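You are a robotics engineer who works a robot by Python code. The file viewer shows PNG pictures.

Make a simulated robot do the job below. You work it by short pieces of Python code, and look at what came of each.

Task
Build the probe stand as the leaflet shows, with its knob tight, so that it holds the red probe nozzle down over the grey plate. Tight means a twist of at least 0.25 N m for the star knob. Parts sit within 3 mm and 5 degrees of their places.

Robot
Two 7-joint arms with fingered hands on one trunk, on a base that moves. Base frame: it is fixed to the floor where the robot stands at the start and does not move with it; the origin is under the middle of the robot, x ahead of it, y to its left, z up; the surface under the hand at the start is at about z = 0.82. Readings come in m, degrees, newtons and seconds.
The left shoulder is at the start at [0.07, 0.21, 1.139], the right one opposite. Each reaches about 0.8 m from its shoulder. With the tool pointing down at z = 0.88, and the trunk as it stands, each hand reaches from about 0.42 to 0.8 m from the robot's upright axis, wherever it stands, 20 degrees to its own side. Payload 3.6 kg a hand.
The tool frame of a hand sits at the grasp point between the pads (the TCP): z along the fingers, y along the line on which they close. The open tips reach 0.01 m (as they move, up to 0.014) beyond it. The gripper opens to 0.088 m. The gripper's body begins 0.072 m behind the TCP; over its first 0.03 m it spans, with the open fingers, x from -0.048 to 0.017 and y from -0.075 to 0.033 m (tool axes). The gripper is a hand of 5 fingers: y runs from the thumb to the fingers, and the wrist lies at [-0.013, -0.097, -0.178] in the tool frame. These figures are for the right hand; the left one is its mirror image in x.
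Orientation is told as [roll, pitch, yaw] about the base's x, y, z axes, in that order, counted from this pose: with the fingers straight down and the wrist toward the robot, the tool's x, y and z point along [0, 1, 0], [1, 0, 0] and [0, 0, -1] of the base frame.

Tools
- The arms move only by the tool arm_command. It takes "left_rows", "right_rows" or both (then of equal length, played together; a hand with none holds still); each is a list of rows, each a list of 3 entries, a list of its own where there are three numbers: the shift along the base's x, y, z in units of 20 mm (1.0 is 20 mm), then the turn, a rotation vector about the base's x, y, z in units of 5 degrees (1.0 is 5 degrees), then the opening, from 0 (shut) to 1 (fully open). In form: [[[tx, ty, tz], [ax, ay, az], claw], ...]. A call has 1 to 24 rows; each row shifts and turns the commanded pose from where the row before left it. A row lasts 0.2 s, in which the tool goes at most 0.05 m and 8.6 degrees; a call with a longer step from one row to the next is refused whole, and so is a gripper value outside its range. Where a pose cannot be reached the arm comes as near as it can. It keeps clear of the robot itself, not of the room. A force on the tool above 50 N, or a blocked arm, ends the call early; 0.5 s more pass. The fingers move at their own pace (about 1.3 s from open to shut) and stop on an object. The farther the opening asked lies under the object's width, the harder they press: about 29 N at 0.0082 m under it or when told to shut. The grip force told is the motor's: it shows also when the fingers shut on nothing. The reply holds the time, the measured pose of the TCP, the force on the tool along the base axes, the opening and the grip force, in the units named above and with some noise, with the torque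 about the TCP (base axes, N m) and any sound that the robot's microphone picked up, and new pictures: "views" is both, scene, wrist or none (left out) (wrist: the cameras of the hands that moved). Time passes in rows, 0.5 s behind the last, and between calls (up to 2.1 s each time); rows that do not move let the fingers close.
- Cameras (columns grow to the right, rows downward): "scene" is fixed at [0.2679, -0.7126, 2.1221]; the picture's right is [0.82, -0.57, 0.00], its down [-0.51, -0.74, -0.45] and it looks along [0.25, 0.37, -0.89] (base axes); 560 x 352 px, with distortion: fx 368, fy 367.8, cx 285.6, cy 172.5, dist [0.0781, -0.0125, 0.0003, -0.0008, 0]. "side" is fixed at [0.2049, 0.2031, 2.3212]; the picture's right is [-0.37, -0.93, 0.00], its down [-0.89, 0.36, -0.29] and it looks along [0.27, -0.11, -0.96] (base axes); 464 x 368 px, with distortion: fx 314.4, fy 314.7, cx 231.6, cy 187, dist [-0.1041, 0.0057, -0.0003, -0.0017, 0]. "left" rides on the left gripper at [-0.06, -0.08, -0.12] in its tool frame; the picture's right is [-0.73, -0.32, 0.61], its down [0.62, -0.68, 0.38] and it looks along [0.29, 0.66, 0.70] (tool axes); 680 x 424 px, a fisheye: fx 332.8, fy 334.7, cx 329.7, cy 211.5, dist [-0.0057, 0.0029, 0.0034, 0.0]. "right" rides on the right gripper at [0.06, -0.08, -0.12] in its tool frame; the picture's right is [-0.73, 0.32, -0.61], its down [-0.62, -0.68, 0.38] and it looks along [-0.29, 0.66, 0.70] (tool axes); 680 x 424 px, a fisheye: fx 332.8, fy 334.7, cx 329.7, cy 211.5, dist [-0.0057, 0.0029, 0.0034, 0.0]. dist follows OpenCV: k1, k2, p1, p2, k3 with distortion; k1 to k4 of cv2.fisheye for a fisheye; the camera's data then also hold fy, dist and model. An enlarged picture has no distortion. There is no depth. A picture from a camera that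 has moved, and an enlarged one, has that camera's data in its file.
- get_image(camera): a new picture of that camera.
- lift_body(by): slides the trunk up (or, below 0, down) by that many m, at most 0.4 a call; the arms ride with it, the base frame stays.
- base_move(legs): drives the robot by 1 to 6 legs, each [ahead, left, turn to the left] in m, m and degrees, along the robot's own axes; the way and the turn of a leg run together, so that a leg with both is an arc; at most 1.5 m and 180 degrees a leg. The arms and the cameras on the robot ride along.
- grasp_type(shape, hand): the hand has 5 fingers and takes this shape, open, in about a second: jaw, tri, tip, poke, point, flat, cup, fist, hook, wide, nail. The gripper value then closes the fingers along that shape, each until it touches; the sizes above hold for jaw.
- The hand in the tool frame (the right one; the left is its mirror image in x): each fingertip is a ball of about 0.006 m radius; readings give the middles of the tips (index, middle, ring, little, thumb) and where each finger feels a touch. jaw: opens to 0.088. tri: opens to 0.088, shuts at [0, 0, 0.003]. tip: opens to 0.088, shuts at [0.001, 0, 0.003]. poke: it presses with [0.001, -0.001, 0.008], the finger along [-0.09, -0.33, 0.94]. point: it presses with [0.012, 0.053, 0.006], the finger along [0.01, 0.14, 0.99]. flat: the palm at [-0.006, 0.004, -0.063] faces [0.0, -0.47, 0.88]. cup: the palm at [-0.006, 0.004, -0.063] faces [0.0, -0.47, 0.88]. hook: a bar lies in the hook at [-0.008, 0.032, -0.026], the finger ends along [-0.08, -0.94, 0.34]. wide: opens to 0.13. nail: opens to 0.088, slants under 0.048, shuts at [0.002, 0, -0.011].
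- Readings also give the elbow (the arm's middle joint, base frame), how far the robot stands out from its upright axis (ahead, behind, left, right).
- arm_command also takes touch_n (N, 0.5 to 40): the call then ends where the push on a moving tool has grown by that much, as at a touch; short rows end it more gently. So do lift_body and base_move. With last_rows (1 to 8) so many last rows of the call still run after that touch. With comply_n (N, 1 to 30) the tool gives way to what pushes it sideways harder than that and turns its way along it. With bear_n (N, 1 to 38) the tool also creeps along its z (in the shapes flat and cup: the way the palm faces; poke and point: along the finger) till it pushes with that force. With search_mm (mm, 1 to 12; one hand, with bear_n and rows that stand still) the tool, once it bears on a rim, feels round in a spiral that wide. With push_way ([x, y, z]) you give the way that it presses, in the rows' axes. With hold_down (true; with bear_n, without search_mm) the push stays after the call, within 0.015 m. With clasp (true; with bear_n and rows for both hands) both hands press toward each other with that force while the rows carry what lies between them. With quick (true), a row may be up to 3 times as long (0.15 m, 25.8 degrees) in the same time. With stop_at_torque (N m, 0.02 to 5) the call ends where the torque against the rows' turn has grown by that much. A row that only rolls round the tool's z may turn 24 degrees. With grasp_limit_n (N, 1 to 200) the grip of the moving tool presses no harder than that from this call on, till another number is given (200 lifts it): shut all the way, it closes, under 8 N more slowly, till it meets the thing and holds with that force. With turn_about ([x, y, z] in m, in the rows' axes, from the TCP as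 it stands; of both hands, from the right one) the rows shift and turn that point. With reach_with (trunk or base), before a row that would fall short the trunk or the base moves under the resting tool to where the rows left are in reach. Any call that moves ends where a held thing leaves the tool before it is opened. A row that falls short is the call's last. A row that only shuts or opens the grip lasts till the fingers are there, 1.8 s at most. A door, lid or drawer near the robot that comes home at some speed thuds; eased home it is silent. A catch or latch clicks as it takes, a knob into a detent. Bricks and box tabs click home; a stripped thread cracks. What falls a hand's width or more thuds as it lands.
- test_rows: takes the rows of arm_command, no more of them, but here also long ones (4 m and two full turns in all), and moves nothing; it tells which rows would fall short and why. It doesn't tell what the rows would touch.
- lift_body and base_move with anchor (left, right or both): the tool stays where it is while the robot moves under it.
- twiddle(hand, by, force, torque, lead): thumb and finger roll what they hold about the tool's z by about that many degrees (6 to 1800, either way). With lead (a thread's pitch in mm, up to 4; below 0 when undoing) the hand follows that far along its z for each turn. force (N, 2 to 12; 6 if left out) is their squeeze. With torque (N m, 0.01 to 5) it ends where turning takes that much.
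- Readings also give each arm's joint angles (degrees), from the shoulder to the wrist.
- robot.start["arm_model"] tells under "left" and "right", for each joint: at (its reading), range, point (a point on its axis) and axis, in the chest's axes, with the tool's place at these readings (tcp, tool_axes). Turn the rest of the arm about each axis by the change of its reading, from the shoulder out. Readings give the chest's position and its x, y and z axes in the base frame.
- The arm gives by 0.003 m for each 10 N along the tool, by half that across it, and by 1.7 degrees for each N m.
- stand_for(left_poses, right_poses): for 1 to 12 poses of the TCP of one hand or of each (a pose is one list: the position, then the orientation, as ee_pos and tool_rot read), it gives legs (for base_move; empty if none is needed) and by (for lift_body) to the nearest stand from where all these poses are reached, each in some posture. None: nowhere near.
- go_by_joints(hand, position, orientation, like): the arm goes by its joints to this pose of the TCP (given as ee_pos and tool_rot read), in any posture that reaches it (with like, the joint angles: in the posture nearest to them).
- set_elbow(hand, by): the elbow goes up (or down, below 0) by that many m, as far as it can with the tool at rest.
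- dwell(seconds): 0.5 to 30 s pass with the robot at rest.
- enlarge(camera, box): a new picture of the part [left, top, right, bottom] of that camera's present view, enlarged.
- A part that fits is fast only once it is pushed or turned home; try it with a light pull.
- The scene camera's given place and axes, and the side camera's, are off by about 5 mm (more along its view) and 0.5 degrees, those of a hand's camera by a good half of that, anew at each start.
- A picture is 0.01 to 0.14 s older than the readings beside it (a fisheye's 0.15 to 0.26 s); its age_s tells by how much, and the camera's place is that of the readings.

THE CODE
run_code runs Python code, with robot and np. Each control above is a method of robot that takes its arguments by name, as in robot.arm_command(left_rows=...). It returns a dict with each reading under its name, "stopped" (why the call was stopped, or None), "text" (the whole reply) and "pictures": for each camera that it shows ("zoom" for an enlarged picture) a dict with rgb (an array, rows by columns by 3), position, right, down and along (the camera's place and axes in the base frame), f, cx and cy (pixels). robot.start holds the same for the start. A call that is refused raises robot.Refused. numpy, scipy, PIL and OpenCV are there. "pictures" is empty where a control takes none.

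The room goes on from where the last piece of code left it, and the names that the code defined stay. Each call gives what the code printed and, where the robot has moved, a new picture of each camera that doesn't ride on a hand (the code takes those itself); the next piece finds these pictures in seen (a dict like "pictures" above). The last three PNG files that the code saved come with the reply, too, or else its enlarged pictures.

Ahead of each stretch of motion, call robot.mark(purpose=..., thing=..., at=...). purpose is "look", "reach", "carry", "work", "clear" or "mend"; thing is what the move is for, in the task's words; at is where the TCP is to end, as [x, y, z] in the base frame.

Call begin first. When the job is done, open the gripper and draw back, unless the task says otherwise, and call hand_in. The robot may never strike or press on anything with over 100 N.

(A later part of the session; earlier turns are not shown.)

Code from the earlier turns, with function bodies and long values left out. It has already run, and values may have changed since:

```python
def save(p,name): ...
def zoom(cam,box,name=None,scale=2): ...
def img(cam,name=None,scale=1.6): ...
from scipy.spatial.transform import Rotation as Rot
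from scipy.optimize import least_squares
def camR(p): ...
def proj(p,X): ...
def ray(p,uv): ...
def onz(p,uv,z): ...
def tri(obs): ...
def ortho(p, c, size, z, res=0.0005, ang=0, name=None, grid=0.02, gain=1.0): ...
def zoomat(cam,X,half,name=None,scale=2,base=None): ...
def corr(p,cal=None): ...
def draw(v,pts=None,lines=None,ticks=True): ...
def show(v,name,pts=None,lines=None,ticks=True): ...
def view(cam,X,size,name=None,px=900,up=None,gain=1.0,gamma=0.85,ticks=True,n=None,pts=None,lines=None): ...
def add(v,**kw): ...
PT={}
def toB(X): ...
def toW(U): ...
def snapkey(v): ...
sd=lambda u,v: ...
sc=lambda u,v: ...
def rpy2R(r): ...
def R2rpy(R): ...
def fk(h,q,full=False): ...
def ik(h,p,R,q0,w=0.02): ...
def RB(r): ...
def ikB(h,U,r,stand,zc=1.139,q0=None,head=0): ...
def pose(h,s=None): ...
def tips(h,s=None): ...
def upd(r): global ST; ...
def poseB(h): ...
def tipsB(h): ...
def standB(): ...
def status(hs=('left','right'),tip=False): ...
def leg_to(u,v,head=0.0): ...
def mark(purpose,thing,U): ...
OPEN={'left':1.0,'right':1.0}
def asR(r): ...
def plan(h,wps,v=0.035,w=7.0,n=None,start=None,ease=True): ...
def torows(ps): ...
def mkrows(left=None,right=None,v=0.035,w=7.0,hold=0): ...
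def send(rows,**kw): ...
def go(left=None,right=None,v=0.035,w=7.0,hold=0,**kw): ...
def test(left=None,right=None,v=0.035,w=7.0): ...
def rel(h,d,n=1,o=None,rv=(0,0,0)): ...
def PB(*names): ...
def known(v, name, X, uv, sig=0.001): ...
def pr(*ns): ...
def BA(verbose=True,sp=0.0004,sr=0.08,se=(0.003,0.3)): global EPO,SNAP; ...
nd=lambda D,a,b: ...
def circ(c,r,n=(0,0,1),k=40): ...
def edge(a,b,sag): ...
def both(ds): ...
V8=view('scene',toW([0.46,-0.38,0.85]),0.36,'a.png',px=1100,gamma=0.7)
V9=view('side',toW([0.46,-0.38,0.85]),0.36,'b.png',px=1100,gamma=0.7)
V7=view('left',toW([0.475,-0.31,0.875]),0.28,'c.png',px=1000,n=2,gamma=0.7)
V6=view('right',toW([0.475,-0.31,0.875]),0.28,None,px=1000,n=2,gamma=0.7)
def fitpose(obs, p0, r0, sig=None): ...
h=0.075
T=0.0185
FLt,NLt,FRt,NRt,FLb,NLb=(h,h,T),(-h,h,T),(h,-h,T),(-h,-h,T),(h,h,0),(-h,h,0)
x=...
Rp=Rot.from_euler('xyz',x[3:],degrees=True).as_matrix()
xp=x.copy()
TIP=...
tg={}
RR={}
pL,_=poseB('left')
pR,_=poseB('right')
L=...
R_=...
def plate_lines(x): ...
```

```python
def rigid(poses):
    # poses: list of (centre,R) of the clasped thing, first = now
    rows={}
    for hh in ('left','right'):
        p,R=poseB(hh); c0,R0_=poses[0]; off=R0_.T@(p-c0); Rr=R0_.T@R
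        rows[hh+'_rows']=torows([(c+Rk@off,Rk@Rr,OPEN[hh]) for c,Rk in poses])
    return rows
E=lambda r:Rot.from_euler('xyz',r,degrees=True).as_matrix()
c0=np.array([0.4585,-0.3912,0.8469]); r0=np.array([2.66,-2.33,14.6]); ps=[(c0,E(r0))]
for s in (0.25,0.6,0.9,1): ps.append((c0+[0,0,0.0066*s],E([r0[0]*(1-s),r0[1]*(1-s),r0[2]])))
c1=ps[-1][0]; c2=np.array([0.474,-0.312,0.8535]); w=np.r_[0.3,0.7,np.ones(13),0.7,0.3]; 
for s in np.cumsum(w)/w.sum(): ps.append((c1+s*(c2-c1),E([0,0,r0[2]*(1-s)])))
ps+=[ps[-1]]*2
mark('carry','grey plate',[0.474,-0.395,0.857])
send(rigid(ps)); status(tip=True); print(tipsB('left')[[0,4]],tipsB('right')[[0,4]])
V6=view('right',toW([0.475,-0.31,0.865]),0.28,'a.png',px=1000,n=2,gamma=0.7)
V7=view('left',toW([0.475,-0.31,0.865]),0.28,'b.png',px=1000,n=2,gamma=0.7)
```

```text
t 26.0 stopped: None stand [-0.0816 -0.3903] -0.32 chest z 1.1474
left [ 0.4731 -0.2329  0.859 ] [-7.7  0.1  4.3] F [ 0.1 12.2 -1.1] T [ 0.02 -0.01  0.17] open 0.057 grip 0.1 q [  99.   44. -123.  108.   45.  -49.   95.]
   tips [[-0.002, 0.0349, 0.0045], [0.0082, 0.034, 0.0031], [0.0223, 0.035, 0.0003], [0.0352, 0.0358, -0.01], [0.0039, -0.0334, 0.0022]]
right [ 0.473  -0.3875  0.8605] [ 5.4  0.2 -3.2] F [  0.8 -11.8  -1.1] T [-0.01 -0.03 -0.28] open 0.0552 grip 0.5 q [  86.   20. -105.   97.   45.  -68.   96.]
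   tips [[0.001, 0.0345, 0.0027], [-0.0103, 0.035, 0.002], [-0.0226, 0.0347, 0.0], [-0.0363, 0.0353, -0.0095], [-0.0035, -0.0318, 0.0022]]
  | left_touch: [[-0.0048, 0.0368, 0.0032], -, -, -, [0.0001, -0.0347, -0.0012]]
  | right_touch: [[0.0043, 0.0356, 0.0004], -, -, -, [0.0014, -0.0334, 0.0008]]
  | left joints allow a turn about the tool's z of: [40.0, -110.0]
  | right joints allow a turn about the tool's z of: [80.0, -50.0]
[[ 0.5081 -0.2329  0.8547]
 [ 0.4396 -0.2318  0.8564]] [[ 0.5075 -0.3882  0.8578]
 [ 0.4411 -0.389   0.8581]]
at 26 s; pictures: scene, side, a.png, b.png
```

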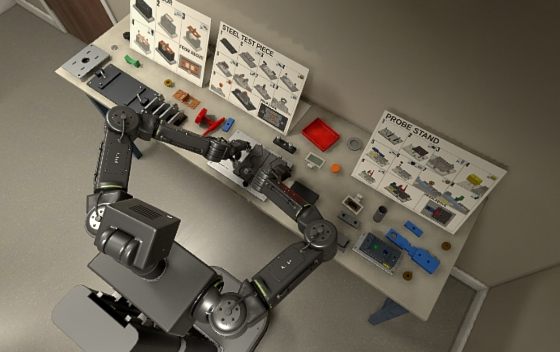

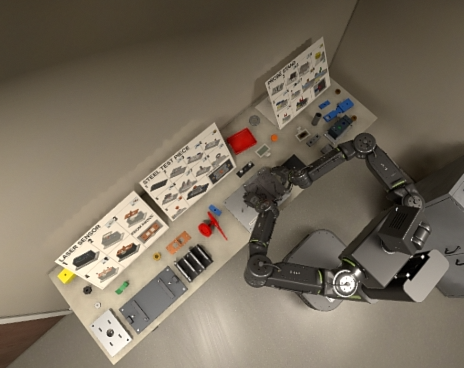

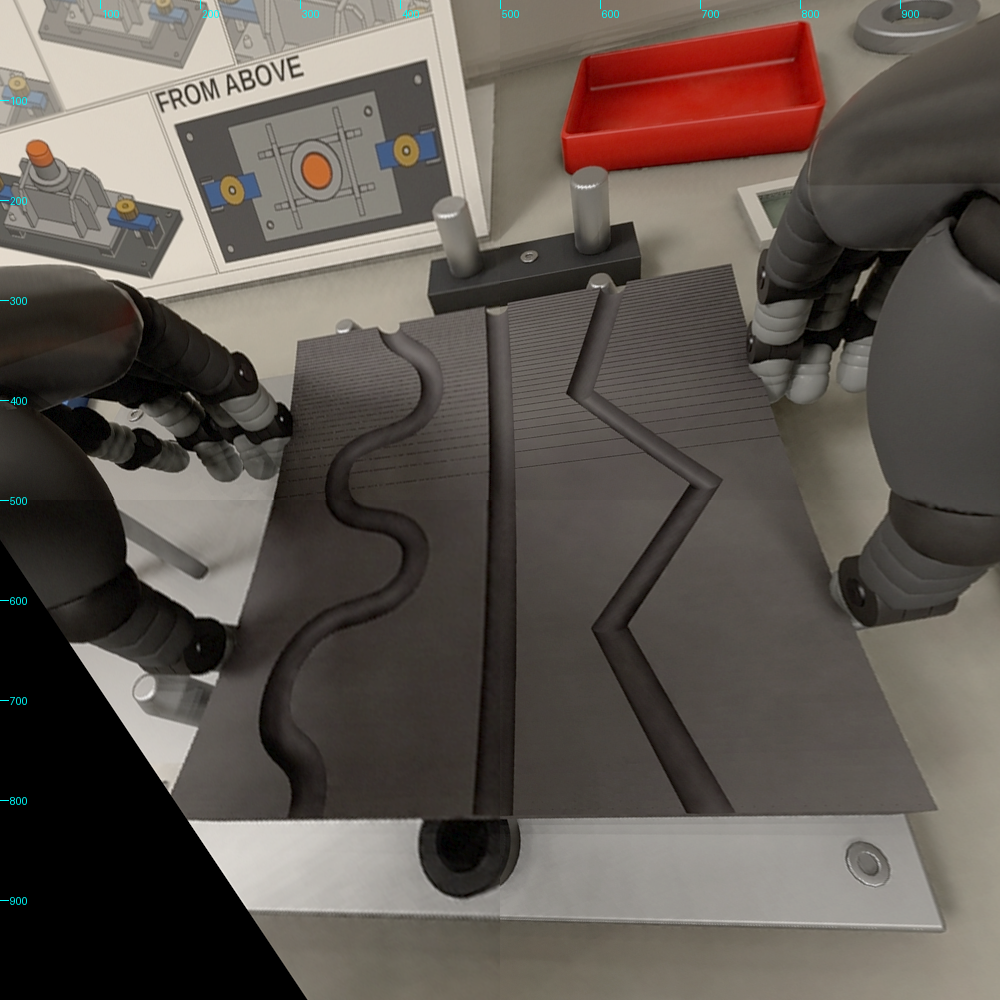

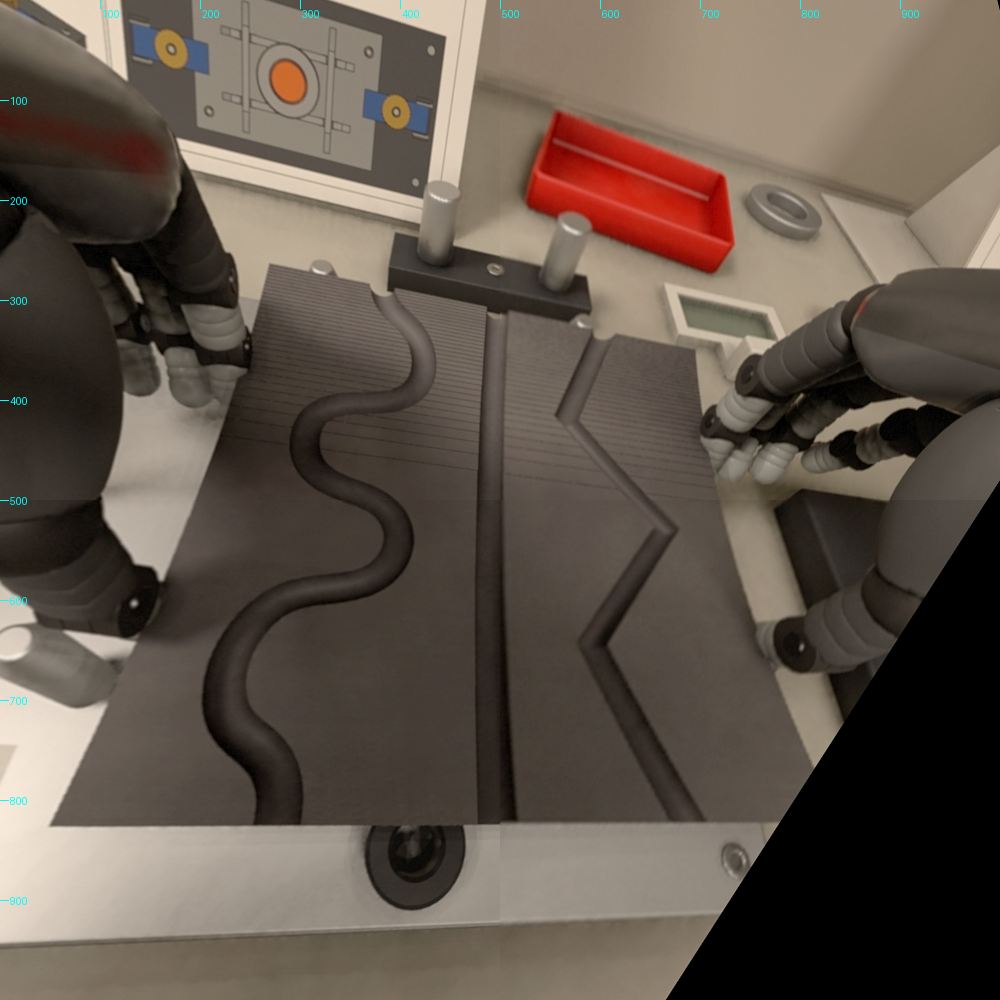

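```python
for v in (V6,V7): v['ep']=1
add(V6,P1=(345,325),P2=(599,281),P4=(145,690),HS=(529,257),NR=(867,862),LP1=(449,205),LP2=(589,176))
add(V7,P1=(322,266),P2=(583,320),P4=(14,643),HS=(495,270),NR=(735,860),LP1=(442,190),LP2=(573,221))
BA(True,se=(0.0007,0.05),sr=0.12,sp=0.0006)
pr('FL','NR','P1','P2','P3','P4','stud','dowel','SK1','SK2','LP1','LP2','HS','r1a','r2d')
xp=fitpose([(V6,FLt,(298,341)),(V6,FRt,(731,264)),(V6,NRt,(938,811)),(V7,FLt,(269,264)),(V7,FRt,(694,350)),(V7,NLt,(52,825))],[0.474,-0.31,0.853],[0,0,0])
```

```text
scene [ 0.04 -0.17 -0.24] [ 2.6  0.2 -8.5]
side [ 0.39  0.07 -0.09] [-1.   1.7  0.1]
left [ 0.26 -0.17  0.41] [0.7 1.1 2.3]
right [-0.15  0.19  0.22] [ 0.2 -0.3 -3.2]
cost 101.13660132941018 rms mm 0.3709943363993781
  big scene LP1 [-1.1 -0.7]
  big left r2a [-0.9 -0.4]
  big right tip [-0.3  1.7]
  big right tip [ 1.  -0.1]
  big right tip [ 0.9 -0.9]
  big left tip [-1.5 -0.1]
  big left tip [-1.1  0.2]
  snaps max 0.23 1.3
  epoch 0 [0.2 0.2] 0.01
FL [ 0.5665 -0.1251  0.833 ]
NR [ 0.3894 -0.3843  0.833 ]
P1 [ 0.5597 -0.2492  0.8662]
P2 [ 0.5592 -0.3448  0.8663]
P3 [ 0.528  -0.2152  0.866 ]
P4 [ 0.4276 -0.2148  0.8662]
stud [ 0.4783 -0.1554  0.913 ]
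dowel [ 0.4779 -0.1895  0.8942]
SK1 [ 0.394  -0.2964  0.8483]
SK2 [ 0.4775 -0.3805  0.8471]
LP1 [ 0.628  -0.2872  0.8662]
LP2 [ 0.6278 -0.3471  0.8661]
HS [ 0.6277 -0.3174  0.835 ]
r1a [ 0.5371 -0.2432  0.8485]
r2d [ 0.4181 -0.3505  0.8474]
pose [ 0.4729 -0.3105  0.8547] [-0.02  0.66  0.01] res 3.2
at 26 s; pictures: none, as the robot has not moved
```

```python
mark('carry','grey plate',[0.4755,-0.388,0.8535])
send(both([([0.002,0,-0.004],2),([0.0005,0,-0.003],2)])); status()
mark('clear','grey plate',[0.49,-0.225,0.96])
Lr=rel('left',[0,0.007,0],2)+rel('left',[0,0.001,0.008],1)+rel('left',[0,0,0.05],2)+rel('left',[0.0,0.0,0.045],2)+rel('left',[0,0,0],1)
Rr=rel('right',[0,-0.004,0],2)+rel('right',[0,0,0],6)
send(dict(left_rows=Lr,right_rows=Rr)); status(tip=True)
V6=view('right',toW([0.475,-0.31,0.865]),0.28,'a.png',px=1000,n=2,gamma=0.7)
V9=view('side',toW([0.475,-0.31,0.86]),0.26,'b.png',px=1000,gamma=0.7)
```

```text
t 27.1 stopped: None stand [-0.0816 -0.3903] -0.32 chest z 1.147
left [ 0.4744 -0.2327  0.8541] [-7.9  0.   4.3] F [-2.8 12.4  4.1] T [ 0.02 -0.09  0.25] open 0.0562 grip 1.0 q [  98.   43. -123.  107.   44.  -49.   96.]
right [ 0.4739 -0.3876  0.8564] [ 5.4  0.2 -3.1] F [ -1.  -12.7   0.9] T [ 0.04  0.02 -0.24] open 0.0552 grip 0.6 q [  85.   20. -105.   96.   45.  -67.   95.]
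  | left_touch: [[-0.0056, 0.0361, 0.0015], [0.0099, 0.048, -0.0071], -, -, [-0.0003, -0.036, -0.0006]]
  | right_touch: [[0.0037, 0.0348, 0.0009], -, -, -, [0.0007, -0.032, 0.0009]]
  | left joints allow a turn about the tool's z of: [40.0, -110.0]
  | right joints allow a turn about the tool's z of: [80.0, -50.0]
t 29.7 stopped: None stand [-0.0816 -0.3903] -0.32 chest z 1.147
left [ 0.4748 -0.2298  0.9557] [-8.1  0.1  3.4] F [-0.4 -0.8  0.2] T [-0.   -0.01 -0.02] open 0.0582 grip 0.1 q [ 112.   47. -121.  112.   62.  -53.   84.]
   tips [[-0.005, 0.0337, 0.0036], [0.0089, 0.0351, 0.0032], [0.0223, 0.035, 0.0003], [0.0352, 0.0358, -0.01], [0.0002, -0.0354, 0.0031]]
right [ 0.4749 -0.3891  0.855 ] [ 5.5  0.3 -2.3] F [0.4 0.4 0.6] T [-0.01  0.03 -0.04] open 0.0575 grip 0.0 q [  85.   21. -105.   97.   45.  -67.   95.]
   tips [[0.005, 0.0349, 0.0032], [-0.0094, 0.0351, 0.0031], [-0.0226, 0.0347, 0.0], [-0.0363, 0.0353, -0.0095], [-0.0015, -0.0363, 0.0035]]
  | left joints allow a turn about the tool's z of: [30.0, -100.0]
  | right joints allow a turn about the tool's z of: [80.0, -50.0]
at 30 s; pictures: scene, side, a.png, b.png
```

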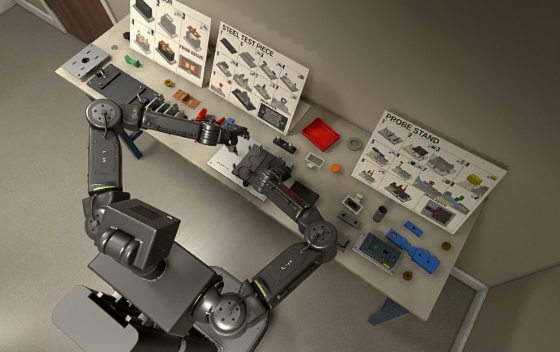

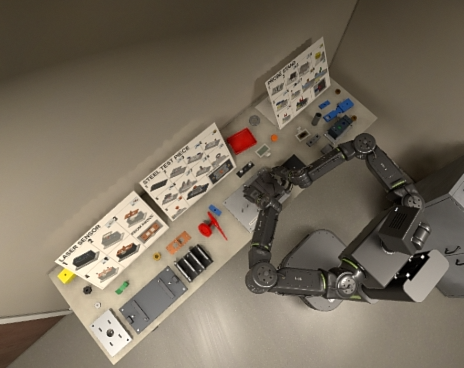

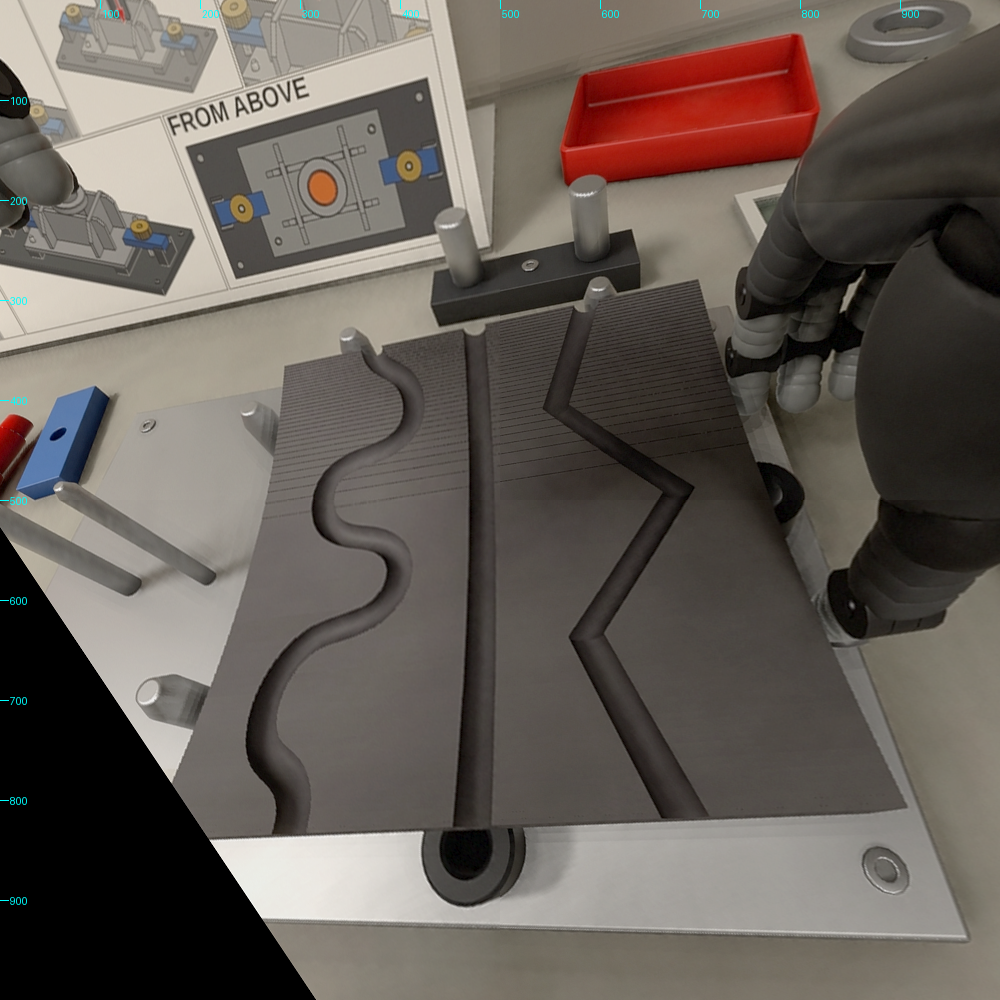

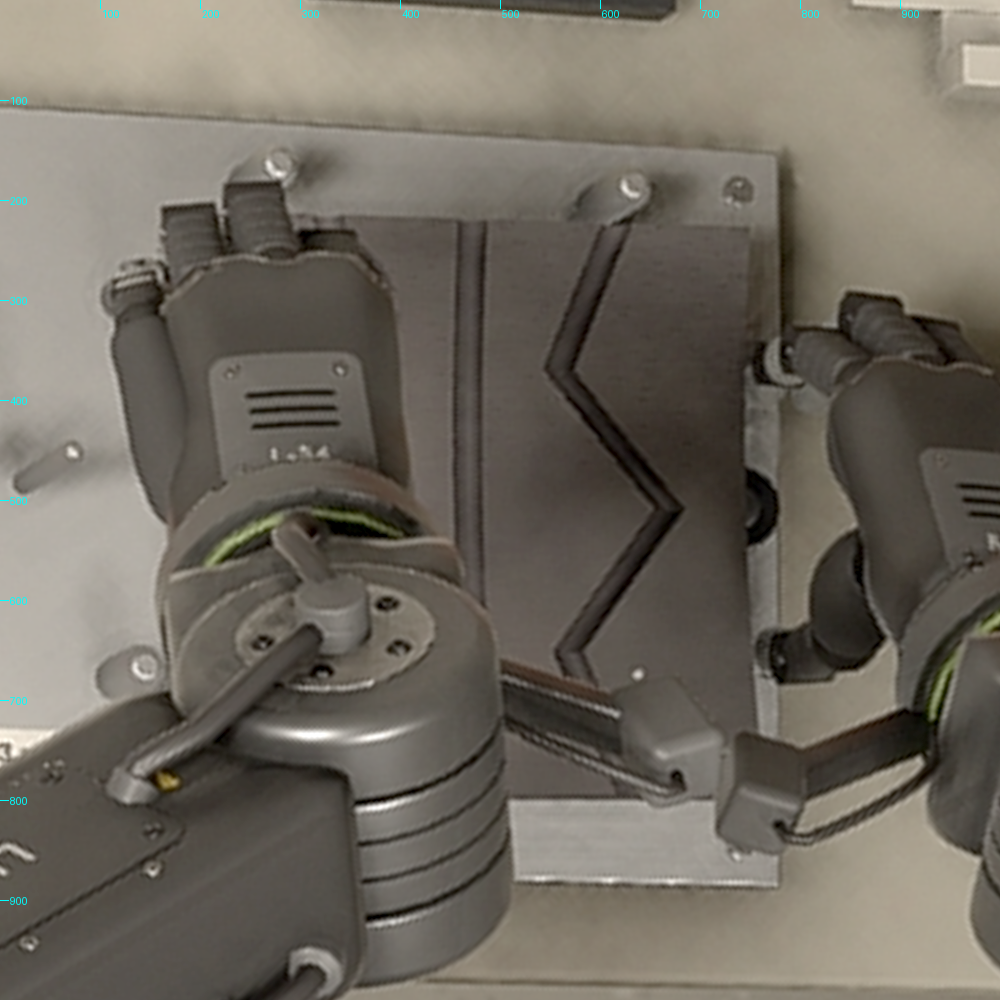

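```python
xp=fitpose([(V6,FLt,(286,366)),(V6,FRt,(697,280)),(V6,NRt,(907,807)),(V9,FRt,(748,227))],[0.474,-0.31,0.848],[0,0,0],sig=[1,1,0.001,0.05,0.05,10])
mark('work','grey plate',[0.481,-0.376,0.855])
send(dict(right_rows=rel('right',[0.0075,0.017,0],9)),touch_n=5); status(['right'],tip=True)
upd(robot.dwell(seconds=0.5))
V6=view('right',toW([0.475,-0.30,0.865]),0.28,'a.png',px=1000,n=2,gamma=0.7)
V7=view('left',toW([0.475,-0.30,0.865]),0.26,'b.png',px=1000,n=2,gamma=0.7)
```

```text
pose [ 0.4726 -0.3048  0.8496] [ 0.   -0.    1.42] res 1.9
t 31.9 stopped: stopped in row 8 (right hand): the force on the tool changed by as much as was asked; the commanded pose now lies on the row's line, as far along as the tool got stand [-0.0816 -0.3903] -0.32 chest z 1.147
right [ 0.4791 -0.3805  0.8551] [ 5.5  0.2 -2.5] F [-1.  -3.2  0.3] T [-0.01 -0.03  0.01] open 0.0563 grip 0.1 q [  85.   19. -104.   94.   45.  -67.   94.]
   tips [[0.005, 0.0349, 0.0032], [-0.0094, 0.0351, 0.0031], [-0.0226, 0.0347, 0.0], [-0.0363, 0.0353, -0.0095], [-0.0003, -0.0345, 0.0017]]
  | right_touch: [[0.0096, 0.0353, 0.0009], -, -, -, [0.0051, -0.0357, 0.0013]]
  | right joints allow a turn about the tool's z of: [80.0, -50.0]
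  | stopped in row 8 (right hand): the force on the tool changed by as much as was asked; the commanded pose now lies on the row's line, as far along as the tool got
at 32 s; pictures: scene, side, a.png, b.png
```

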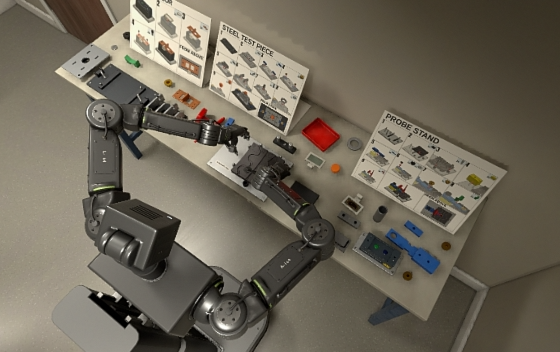

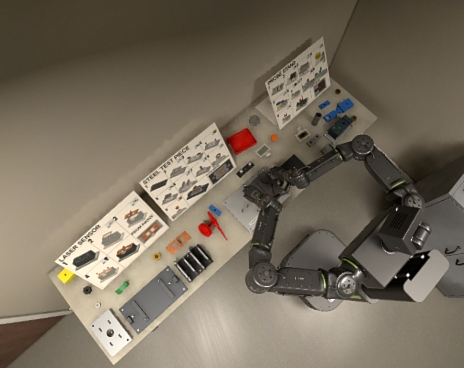

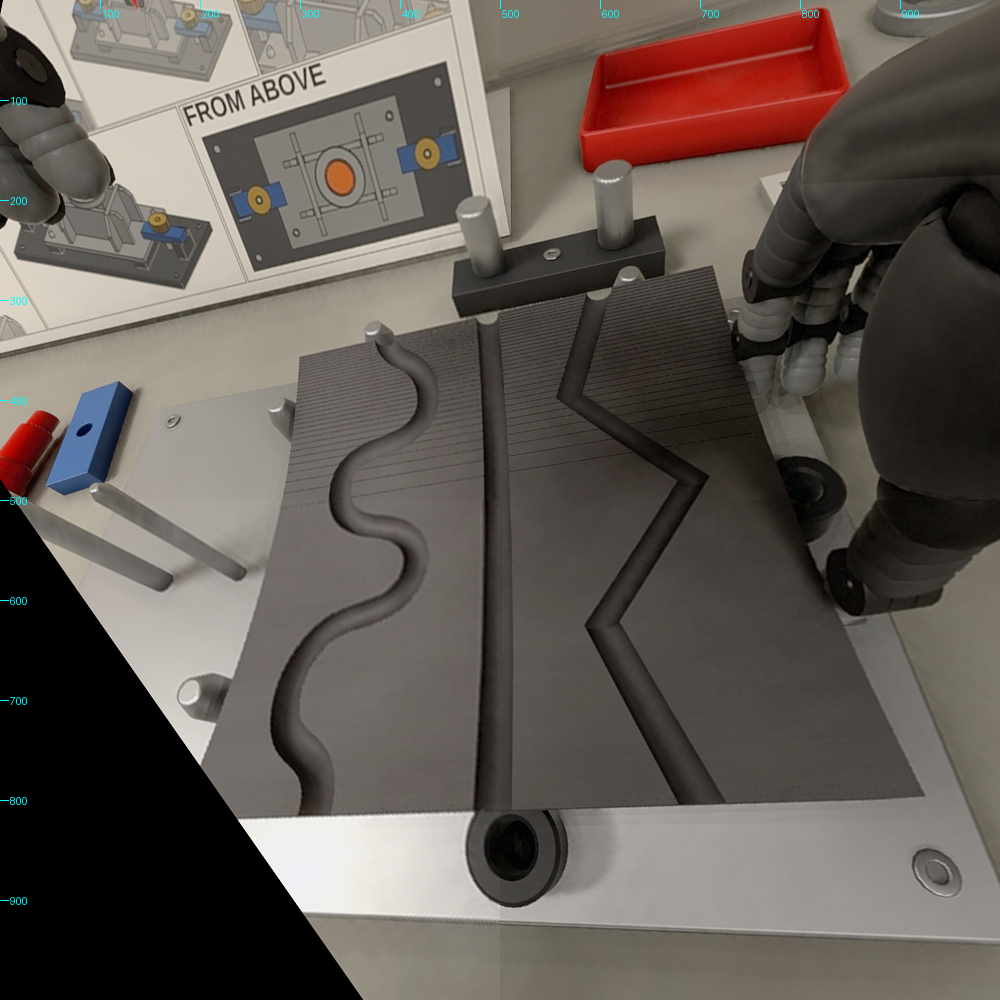

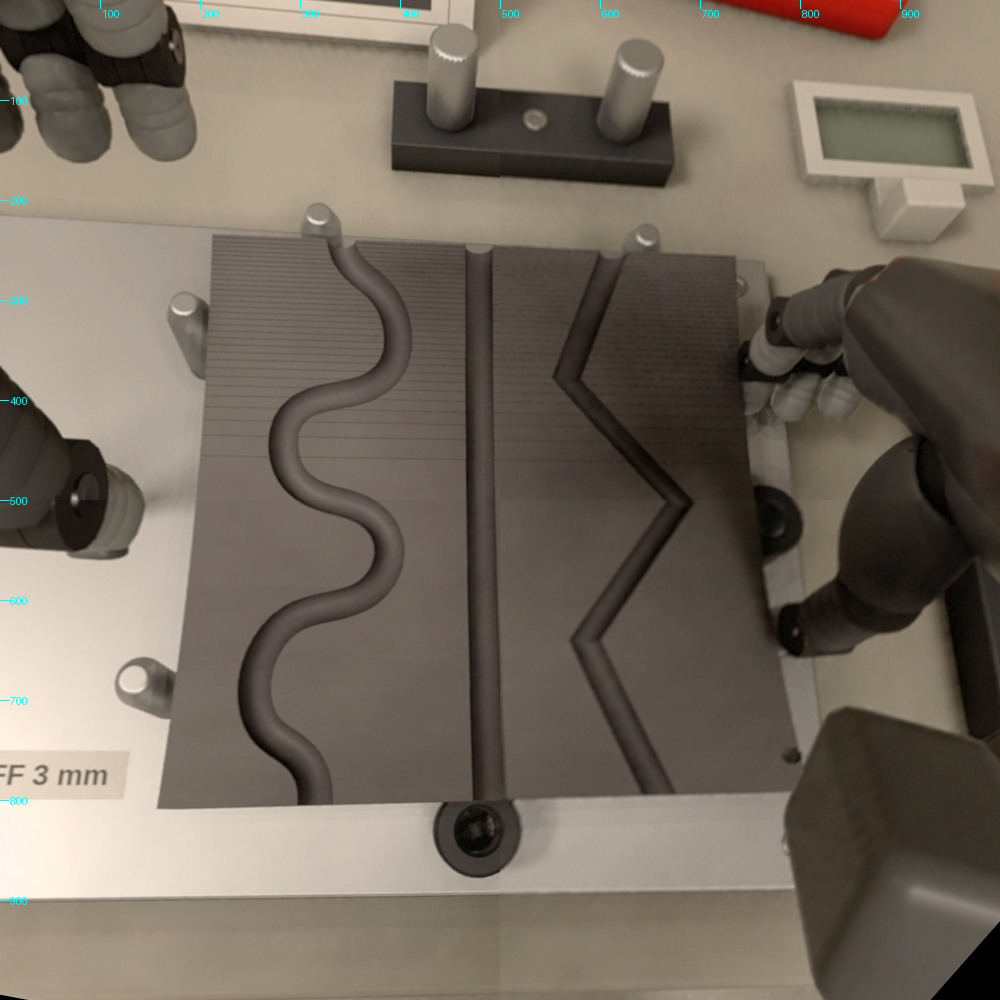

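```python
def register(v,sp=0.0012,sr=0.2,**kw):
    X=PB(*kw.keys()); uv=np.array(list(kw.values()),float)
    def mk(x):
        q=dict(v); Q=Rot.from_rotvec(x[:3]).as_matrix(); q['position']=v['position']+x[3:]
        for k in('right','down','along'): q[k]=Q@v[k]
        q['R0']=v['R0']@Q.T; return q
    def f(x):
        q=corr(mk(x)); d=np.linalg.norm(X-q['position'],axis=1)[:,None]
        return np.r_[((proj(q,X)-uv)*d/v['f']/0.0003).ravel(),x[:3]/np.radians(sr),x[3:]/sp]
    s=least_squares(f,np.zeros(6),x_scale=0.001); print('reg',np.degrees(s.x[:3]).round(2),(toB(s.x[3:])*1000).round(1),'res mm',(np.abs(s.fun[:-6]).max()*0.3).round(2)); return mk(s.x)
A6=register(V6,P1=(373,328),P2=(627,273),P3=(276,404),P4=(191,692),SK1=(512,848),NR=(937,873),HS=(552,254),dowel=(96,489))
A7=register(V7,P1=(318,213),P2=(647,234),P3=(183,305),P4=(133,680),SK1=(477,831),HS=(535,119))
xp=fitpose([(A6,FLt,(300,357)),(A6,FRt,(713,266)),(A6,NRt,(925,795)),(A7,FLt,(213,235)),(A7,FRt,(735,256)),(A7,NLt,(158,808))],[0.474,-0.31,0.848],[0,0,0])
Rp=E(xp[3:])
for n in('P1','P2','P3','P4','SK1','SK2'): print(n,(Rp.T@(toB(PT[n])-xp[:3]))[:2]*1000)
print('LP dia',np.linalg.norm(onz(corr(A7),(430,45),0.865)-onz(corr(A7),(479,45),0.865)),'P4 dia',np.linalg.norm(onz(corr(A7),(150,658),0.858)-onz(corr(A7),(148,712),0.858)))
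```

```text
reg [ 0.24  0.03 -0.01] [ 0.1  1.1 -0.4] res mm 0.51
reg [-0.01  0.11 -0.05] [ 0.3 -0.8  0.4] res mm 0.31
pose [ 0.4761 -0.2975  0.8488] [ 0.25 -0.06  1.15] res 0.7
P1 [84.5934 46.6911]
P2 [ 82.1416 -48.9523]
P3 [53.6298 81.3216]
P4 [-46.7247  83.6887]
SK1 [-82.013    2.7694]
SK2 [ -0.256 -83.047]
LP dia 0.015551549302764969 P4 dia 0.012853652705981707
at 32 s; pictures: none, as the robot has not moved
```

```python
mark('work','grey plate',[0.480,-0.379,0.855])
send(dict(right_rows=rel('right',[0.0012,0.0014,0],4,rv=[0,0,-4])+rel('right',[0,0,0],2))); status(['right'])
V7=view('left',toW([0.475,-0.30,0.865]),0.26,'b.png',px=1000,n=2,gamma=0.7)
```

```text
t 34.1 stopped: None stand [-0.0816 -0.3903] -0.32 chest z 1.1469
right [ 0.4799 -0.3783  0.8551] [ 5.3  0.  -6.2] F [-0.4 -4.2  0.8] T [-0.03  0.03  0.14] open 0.0589 grip 0.1 q [  84.   17. -104.   93.   45.  -70.   97.]
  | right_touch: [-, -, -, -, [0.0027, -0.0367, 0.0007]]
  | right joints allow a turn about the tool's z of: [80.0, -50.0]
at 34 s; pictures: scene, side, b.png
```

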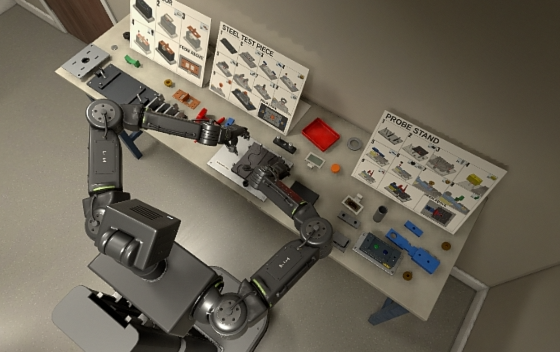

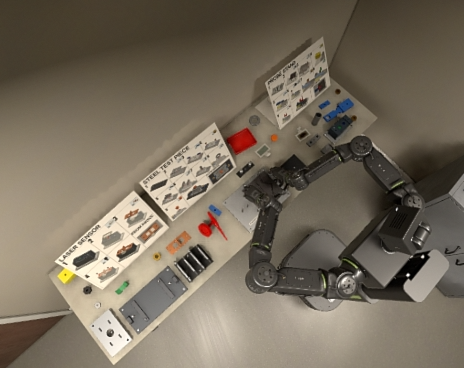

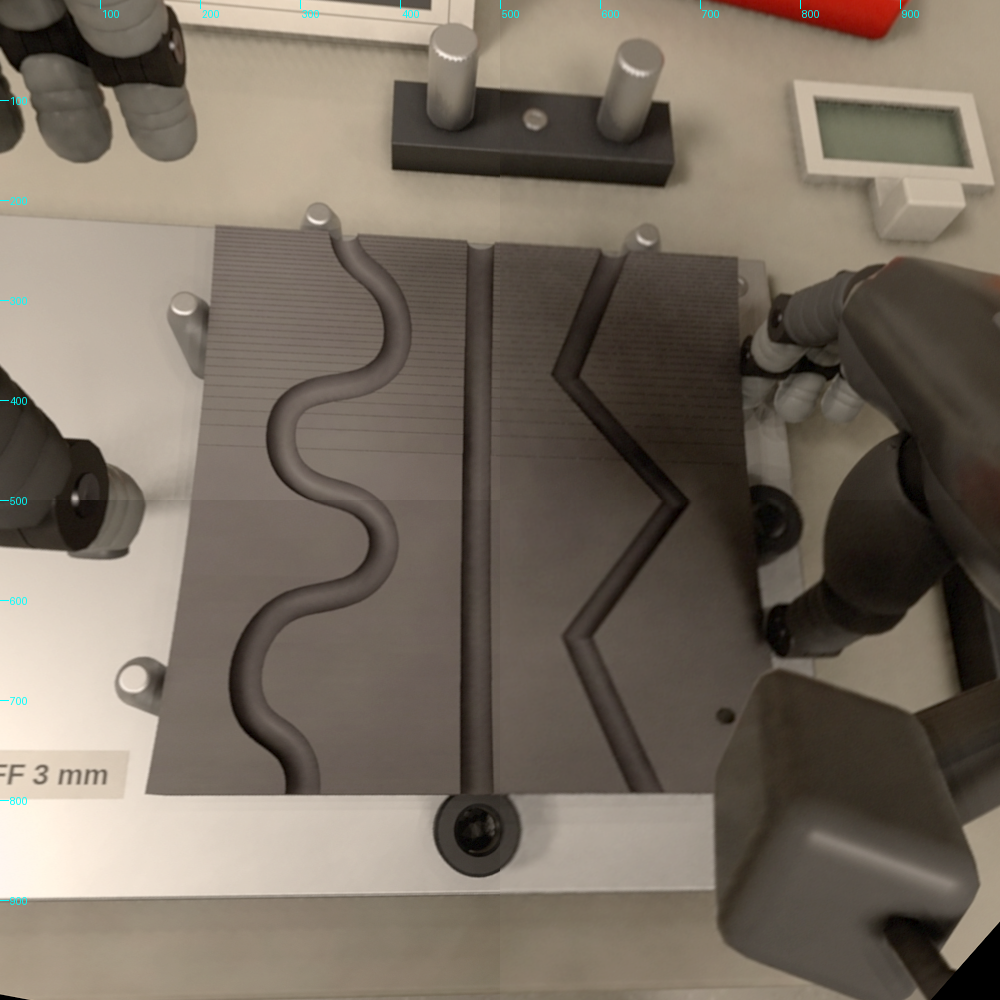

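```python
A7=register(V7,P1=(318,213),P2=(647,234),P3=(183,305),P4=(133,680),SK1=(477,831),HS=(535,119))
xp=fitpose([(A7,FLt,(216,225)),(A7,FRt,(737,257)),(A7,NLt,(146,794))],[0.477,-0.297,0.8488],[0,0,0],sig=[1,1,0.0003,0.05,0.05,10])
Rp=E(xp[3:])
for n in('P1','P2','P3','P4','SK1','SK2'): print(n,(Rp.T@(toB(PT[n])-xp[:3]))[:2]*1000)
pR,_=poseB('right'); lp=toB(PT['LP2']); g=np.array([lp[0]-0.001,lp[1]+0.002,0.861])
R_=[(pR+[0,-0.005,0.003],None,None,0.008),(pR+[0.005,-0.008,0.04],None,None),(g+[-0.02,-0.005,0.05],[0,0,0],0.38),(g+[0,0,0.025],None,None,0.02),(g,None,None,0.012)]
L=[([0.46,-0.11,0.99],[-5,0,-35],None)]
test(L,R_)
mark('reach','pin',g)
go(L,R_,hold=2); status()
V6=view('right',toW([lp[0],lp[1],0.855]),0.09,'a.png',px=800,n=1,gamma=0.7,pts=PB('LP2'))
V7=view('left',toW([lp[0],lp[1],0.855]),0.12,'b.png',px=800,n=1,gamma=0.7,pts=PB('LP2'))
```

```text
reg [-0.02  0.11 -0.05] [ 0.3 -0.8  0.4] res mm 0.3
pose [ 0.4775 -0.2963  0.8488] [ 0.    0.   -0.18] res 0.4
P1 [82.0041 47.4148]
P2 [ 81.782  -48.2609]
P3 [50.242  81.3152]
P4 [-50.1406  81.3416]
SK1 [-83.5171  -0.3024]
SK2 [  0.2188 -84.1854]
11 rows: every row is in reach
left fingertips at the last pose, as now bent (base frame): [[0.501, 0.049, 0.987], [0.505, 0.062, 0.986], [0.509, 0.076, 0.988], [0.513, 0.089, 0.997], [0.435, 0.071, 0.987]]
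right fingertips at the last pose, as now bent (base frame): [[0.74, -0.08, 0.858], [0.744, -0.093, 0.858], [0.749, -0.107, 0.861], [0.754, -0.119, 0.871], [0.675, -0.111, 0.859]]
t 37.0 stopped: None stand [-0.0816 -0.3903] -0.32 chest z 1.1465
left [ 0.4608 -0.1095  0.9906] [ -5.   -0.1 -35.3] F [-0.2 -0.2  0.7] T [ 0.03 -0.    0.01] open 0.0582 grip 0.0 q [ 115.   66. -118.  100.  108.  -47.   -7.]
right [ 0.6272 -0.3445  0.8606] [ 0.1 -0.1 -0.2] F [0.9 0.8 0.4] T [-0.01  0.05  0.01] open 0.0335 grip 0.0 q [ 80. -14. -96.  20.  64. -50.  47.]
  | left joints allow a turn about the tool's z of: [60.0, -120.0]
  | right joints allow a turn about the tool's z of: [0.0, -20.0]
at 37 s; pictures: scene, side, a.png, b.png
```

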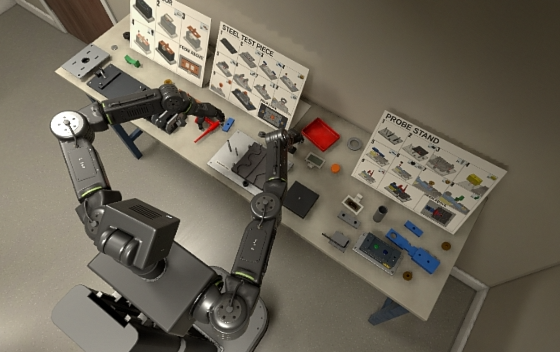

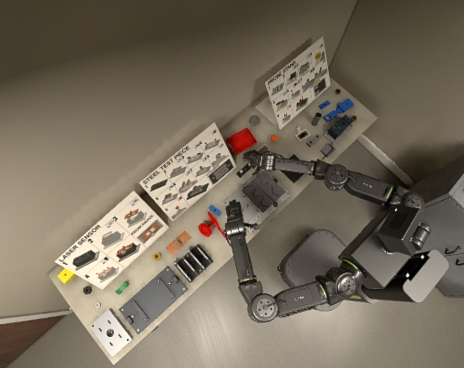

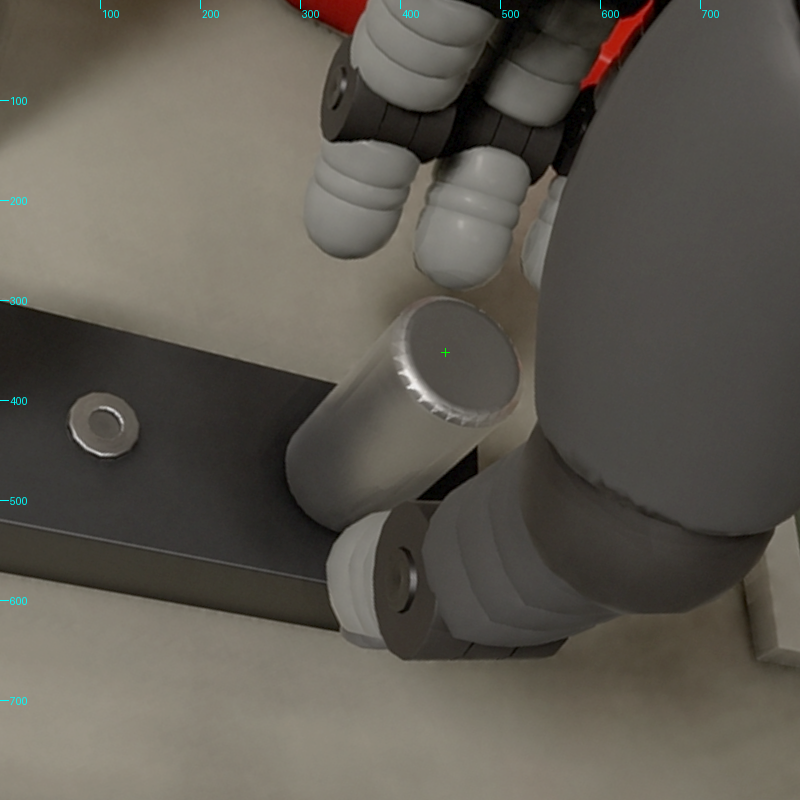

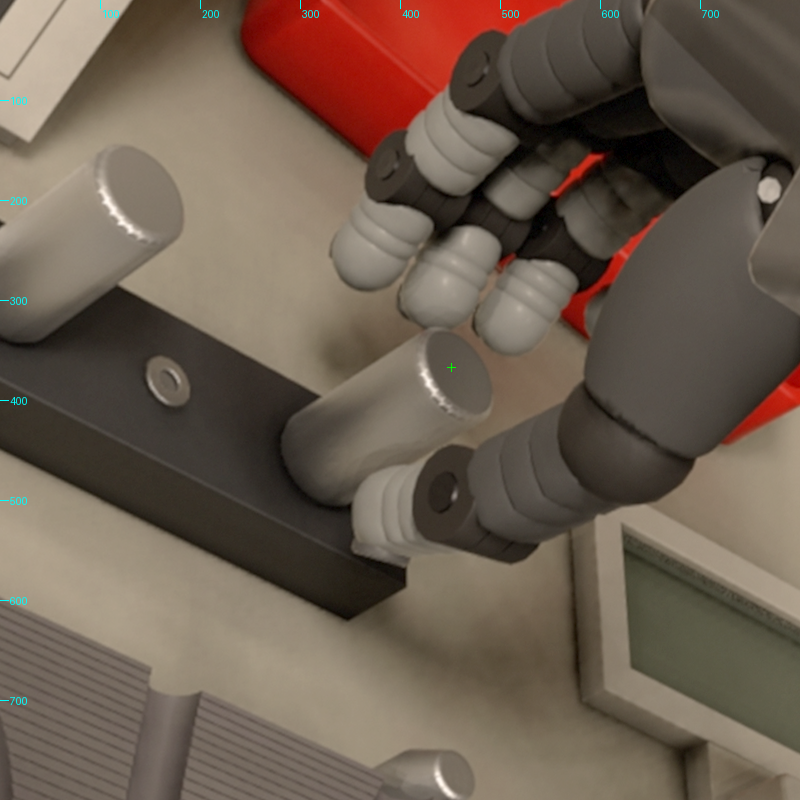

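```python
mark('reach','pin',g+[-0.0005,-0.0015,0])
send(dict(right_rows=rel('right',[-0.0005,-0.0015,0],1,o=0.3)+rel('right',[0,0,0],1,o=0.0)+rel('right',[0,0,0],1,o=0.0)),grasp_limit_n=14); status(['right'],tip=True)
pg,_=poseB('right')
sk=toB(PT['SK2']); print(sk)
```

```text
t 39.1 stopped: None stand [-0.0816 -0.3903] -0.32 chest z 1.1466
right [ 0.6275 -0.3434  0.8595] [ 0.1 -0.1 -0.2] F [-0.7  0.4  1.2] T [ 0.01 -0.01 -0.03] open 0.0068 grip 9.6 q [ 80. -15. -96.  19.  64. -50.  46.]
   tips [[0.005, 0.004, 0.0019], [-0.0101, 0.0122, 0.0039], [-0.0233, 0.0028, 0.0001], [-0.0363, 0.0044, -0.0095], [0.0019, -0.0074, 0.0015]]
  | right_touch: [[0.0016, 0.0033, 0.0019], [-0.0092, 0.0093, 0.0039], -, -, [-0.0014, -0.0042, 0.0017]]
  | right joints allow a turn about the tool's z of: [0.0, -20.0]
[ 0.4775 -0.3805  0.8471]
at 39 s; pictures: scene, side
```

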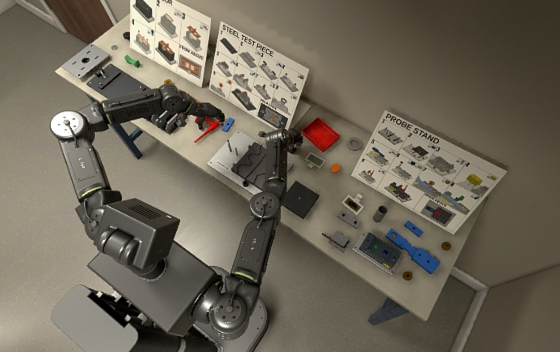

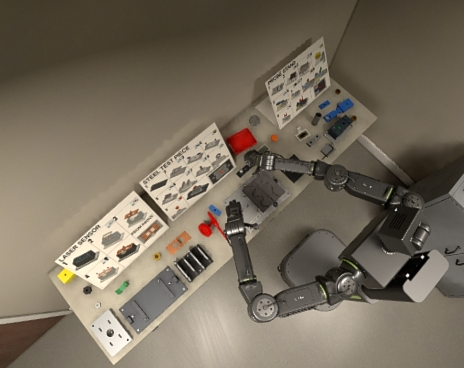

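```python
V6=view('right',toW([lp[0],lp[1],0.855]),0.08,'a.png',px=800,n=1,gamma=0.7,pts=np.r_[PB('LP2','HS'),tips('right')])
V7=view('left',toW([lp[0],lp[1],0.855]),0.10,'b.png',px=800,n=1,gamma=0.7,pts=np.r_[PB('LP2','HS'),tips('right')])
V8=view('scene',toW([lp[0],lp[1],0.855]),0.12,'c.png',px=800,n=1,gamma=0.7,pts=np.r_[PB('LP2','HS'),tips('right')])
```

```text
at 39 s; pictures: a.png, b.png, c.png
```

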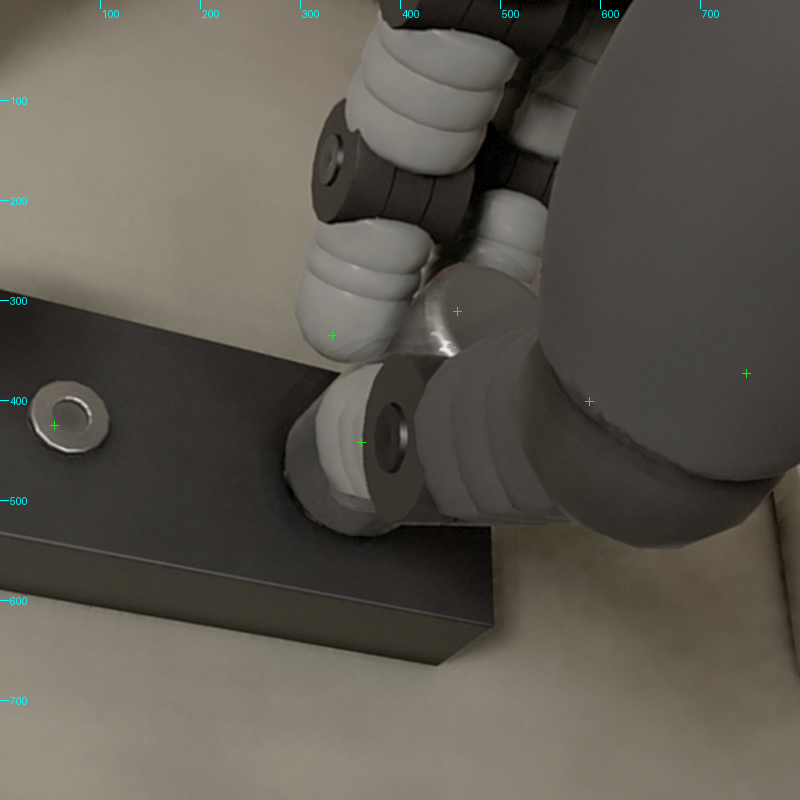

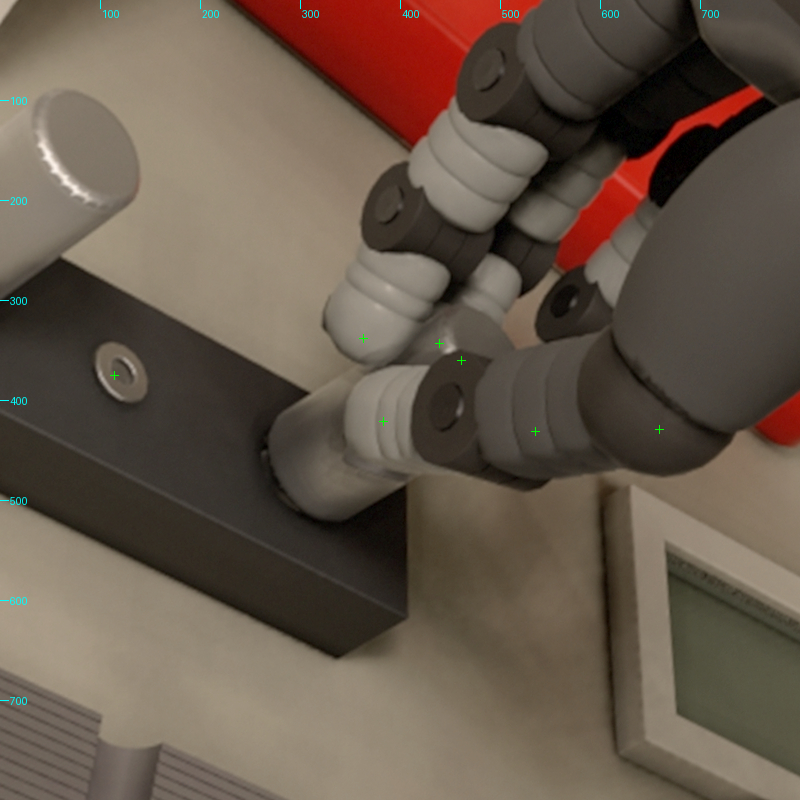

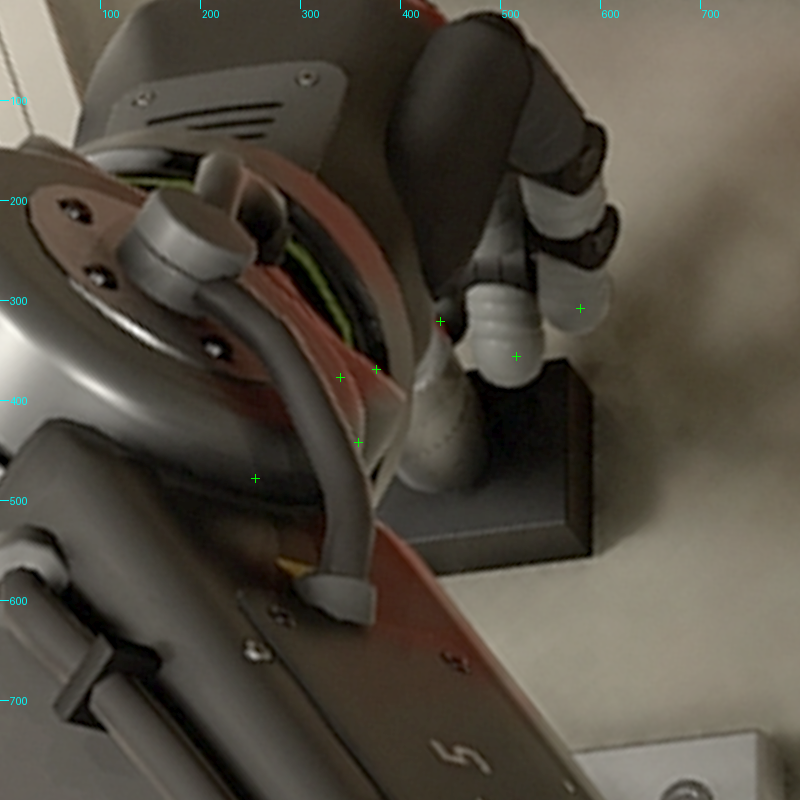

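```python
mark('mend','pin',g+[0,-0.003,0])
send(dict(right_rows=rel('right',[0,0,0],1,o=0.3)+rel('right',[0,-0.0035,0],2,o=0.3)+rel('right',[0,0,0],1,o=0.3))); status(['right'],tip=True)
V6=view('right',toW([lp[0],lp[1],0.855]),0.08,'a.png',px=800,n=1,gamma=0.7,pts=np.r_[PB('LP2','HS'),tips('right')])
V7=view('left',toW([lp[0],lp[1],0.855]),0.10,'b.png',px=800,n=1,gamma=0.7,pts=np.r_[PB('LP2','HS'),tips('right')])
```

```text
t 41.3 stopped: None stand [-0.0816 -0.3903] -0.32 chest z 1.1465
right [ 0.6282 -0.3461  0.8602] [ 0.1 -0.1 -0.2] F [-0.1 -0.1 -0.2] T [-0.02  0.02 -0.02] open 0.0256 grip 0.0 q [ 80. -13. -96.  22.  63. -51.  48.]
   tips [[0.0047, 0.0186, 0.0031], [-0.0087, 0.0203, 0.0026], [-0.0233, 0.0198, 0.0002], [-0.0361, 0.0215, -0.0104], [0.0015, -0.0187, 0.0033]]
  | right joints allow a turn about the tool's z of: [0.0, -30.0]
at 41 s; pictures: scene, side, a.png, b.png
```

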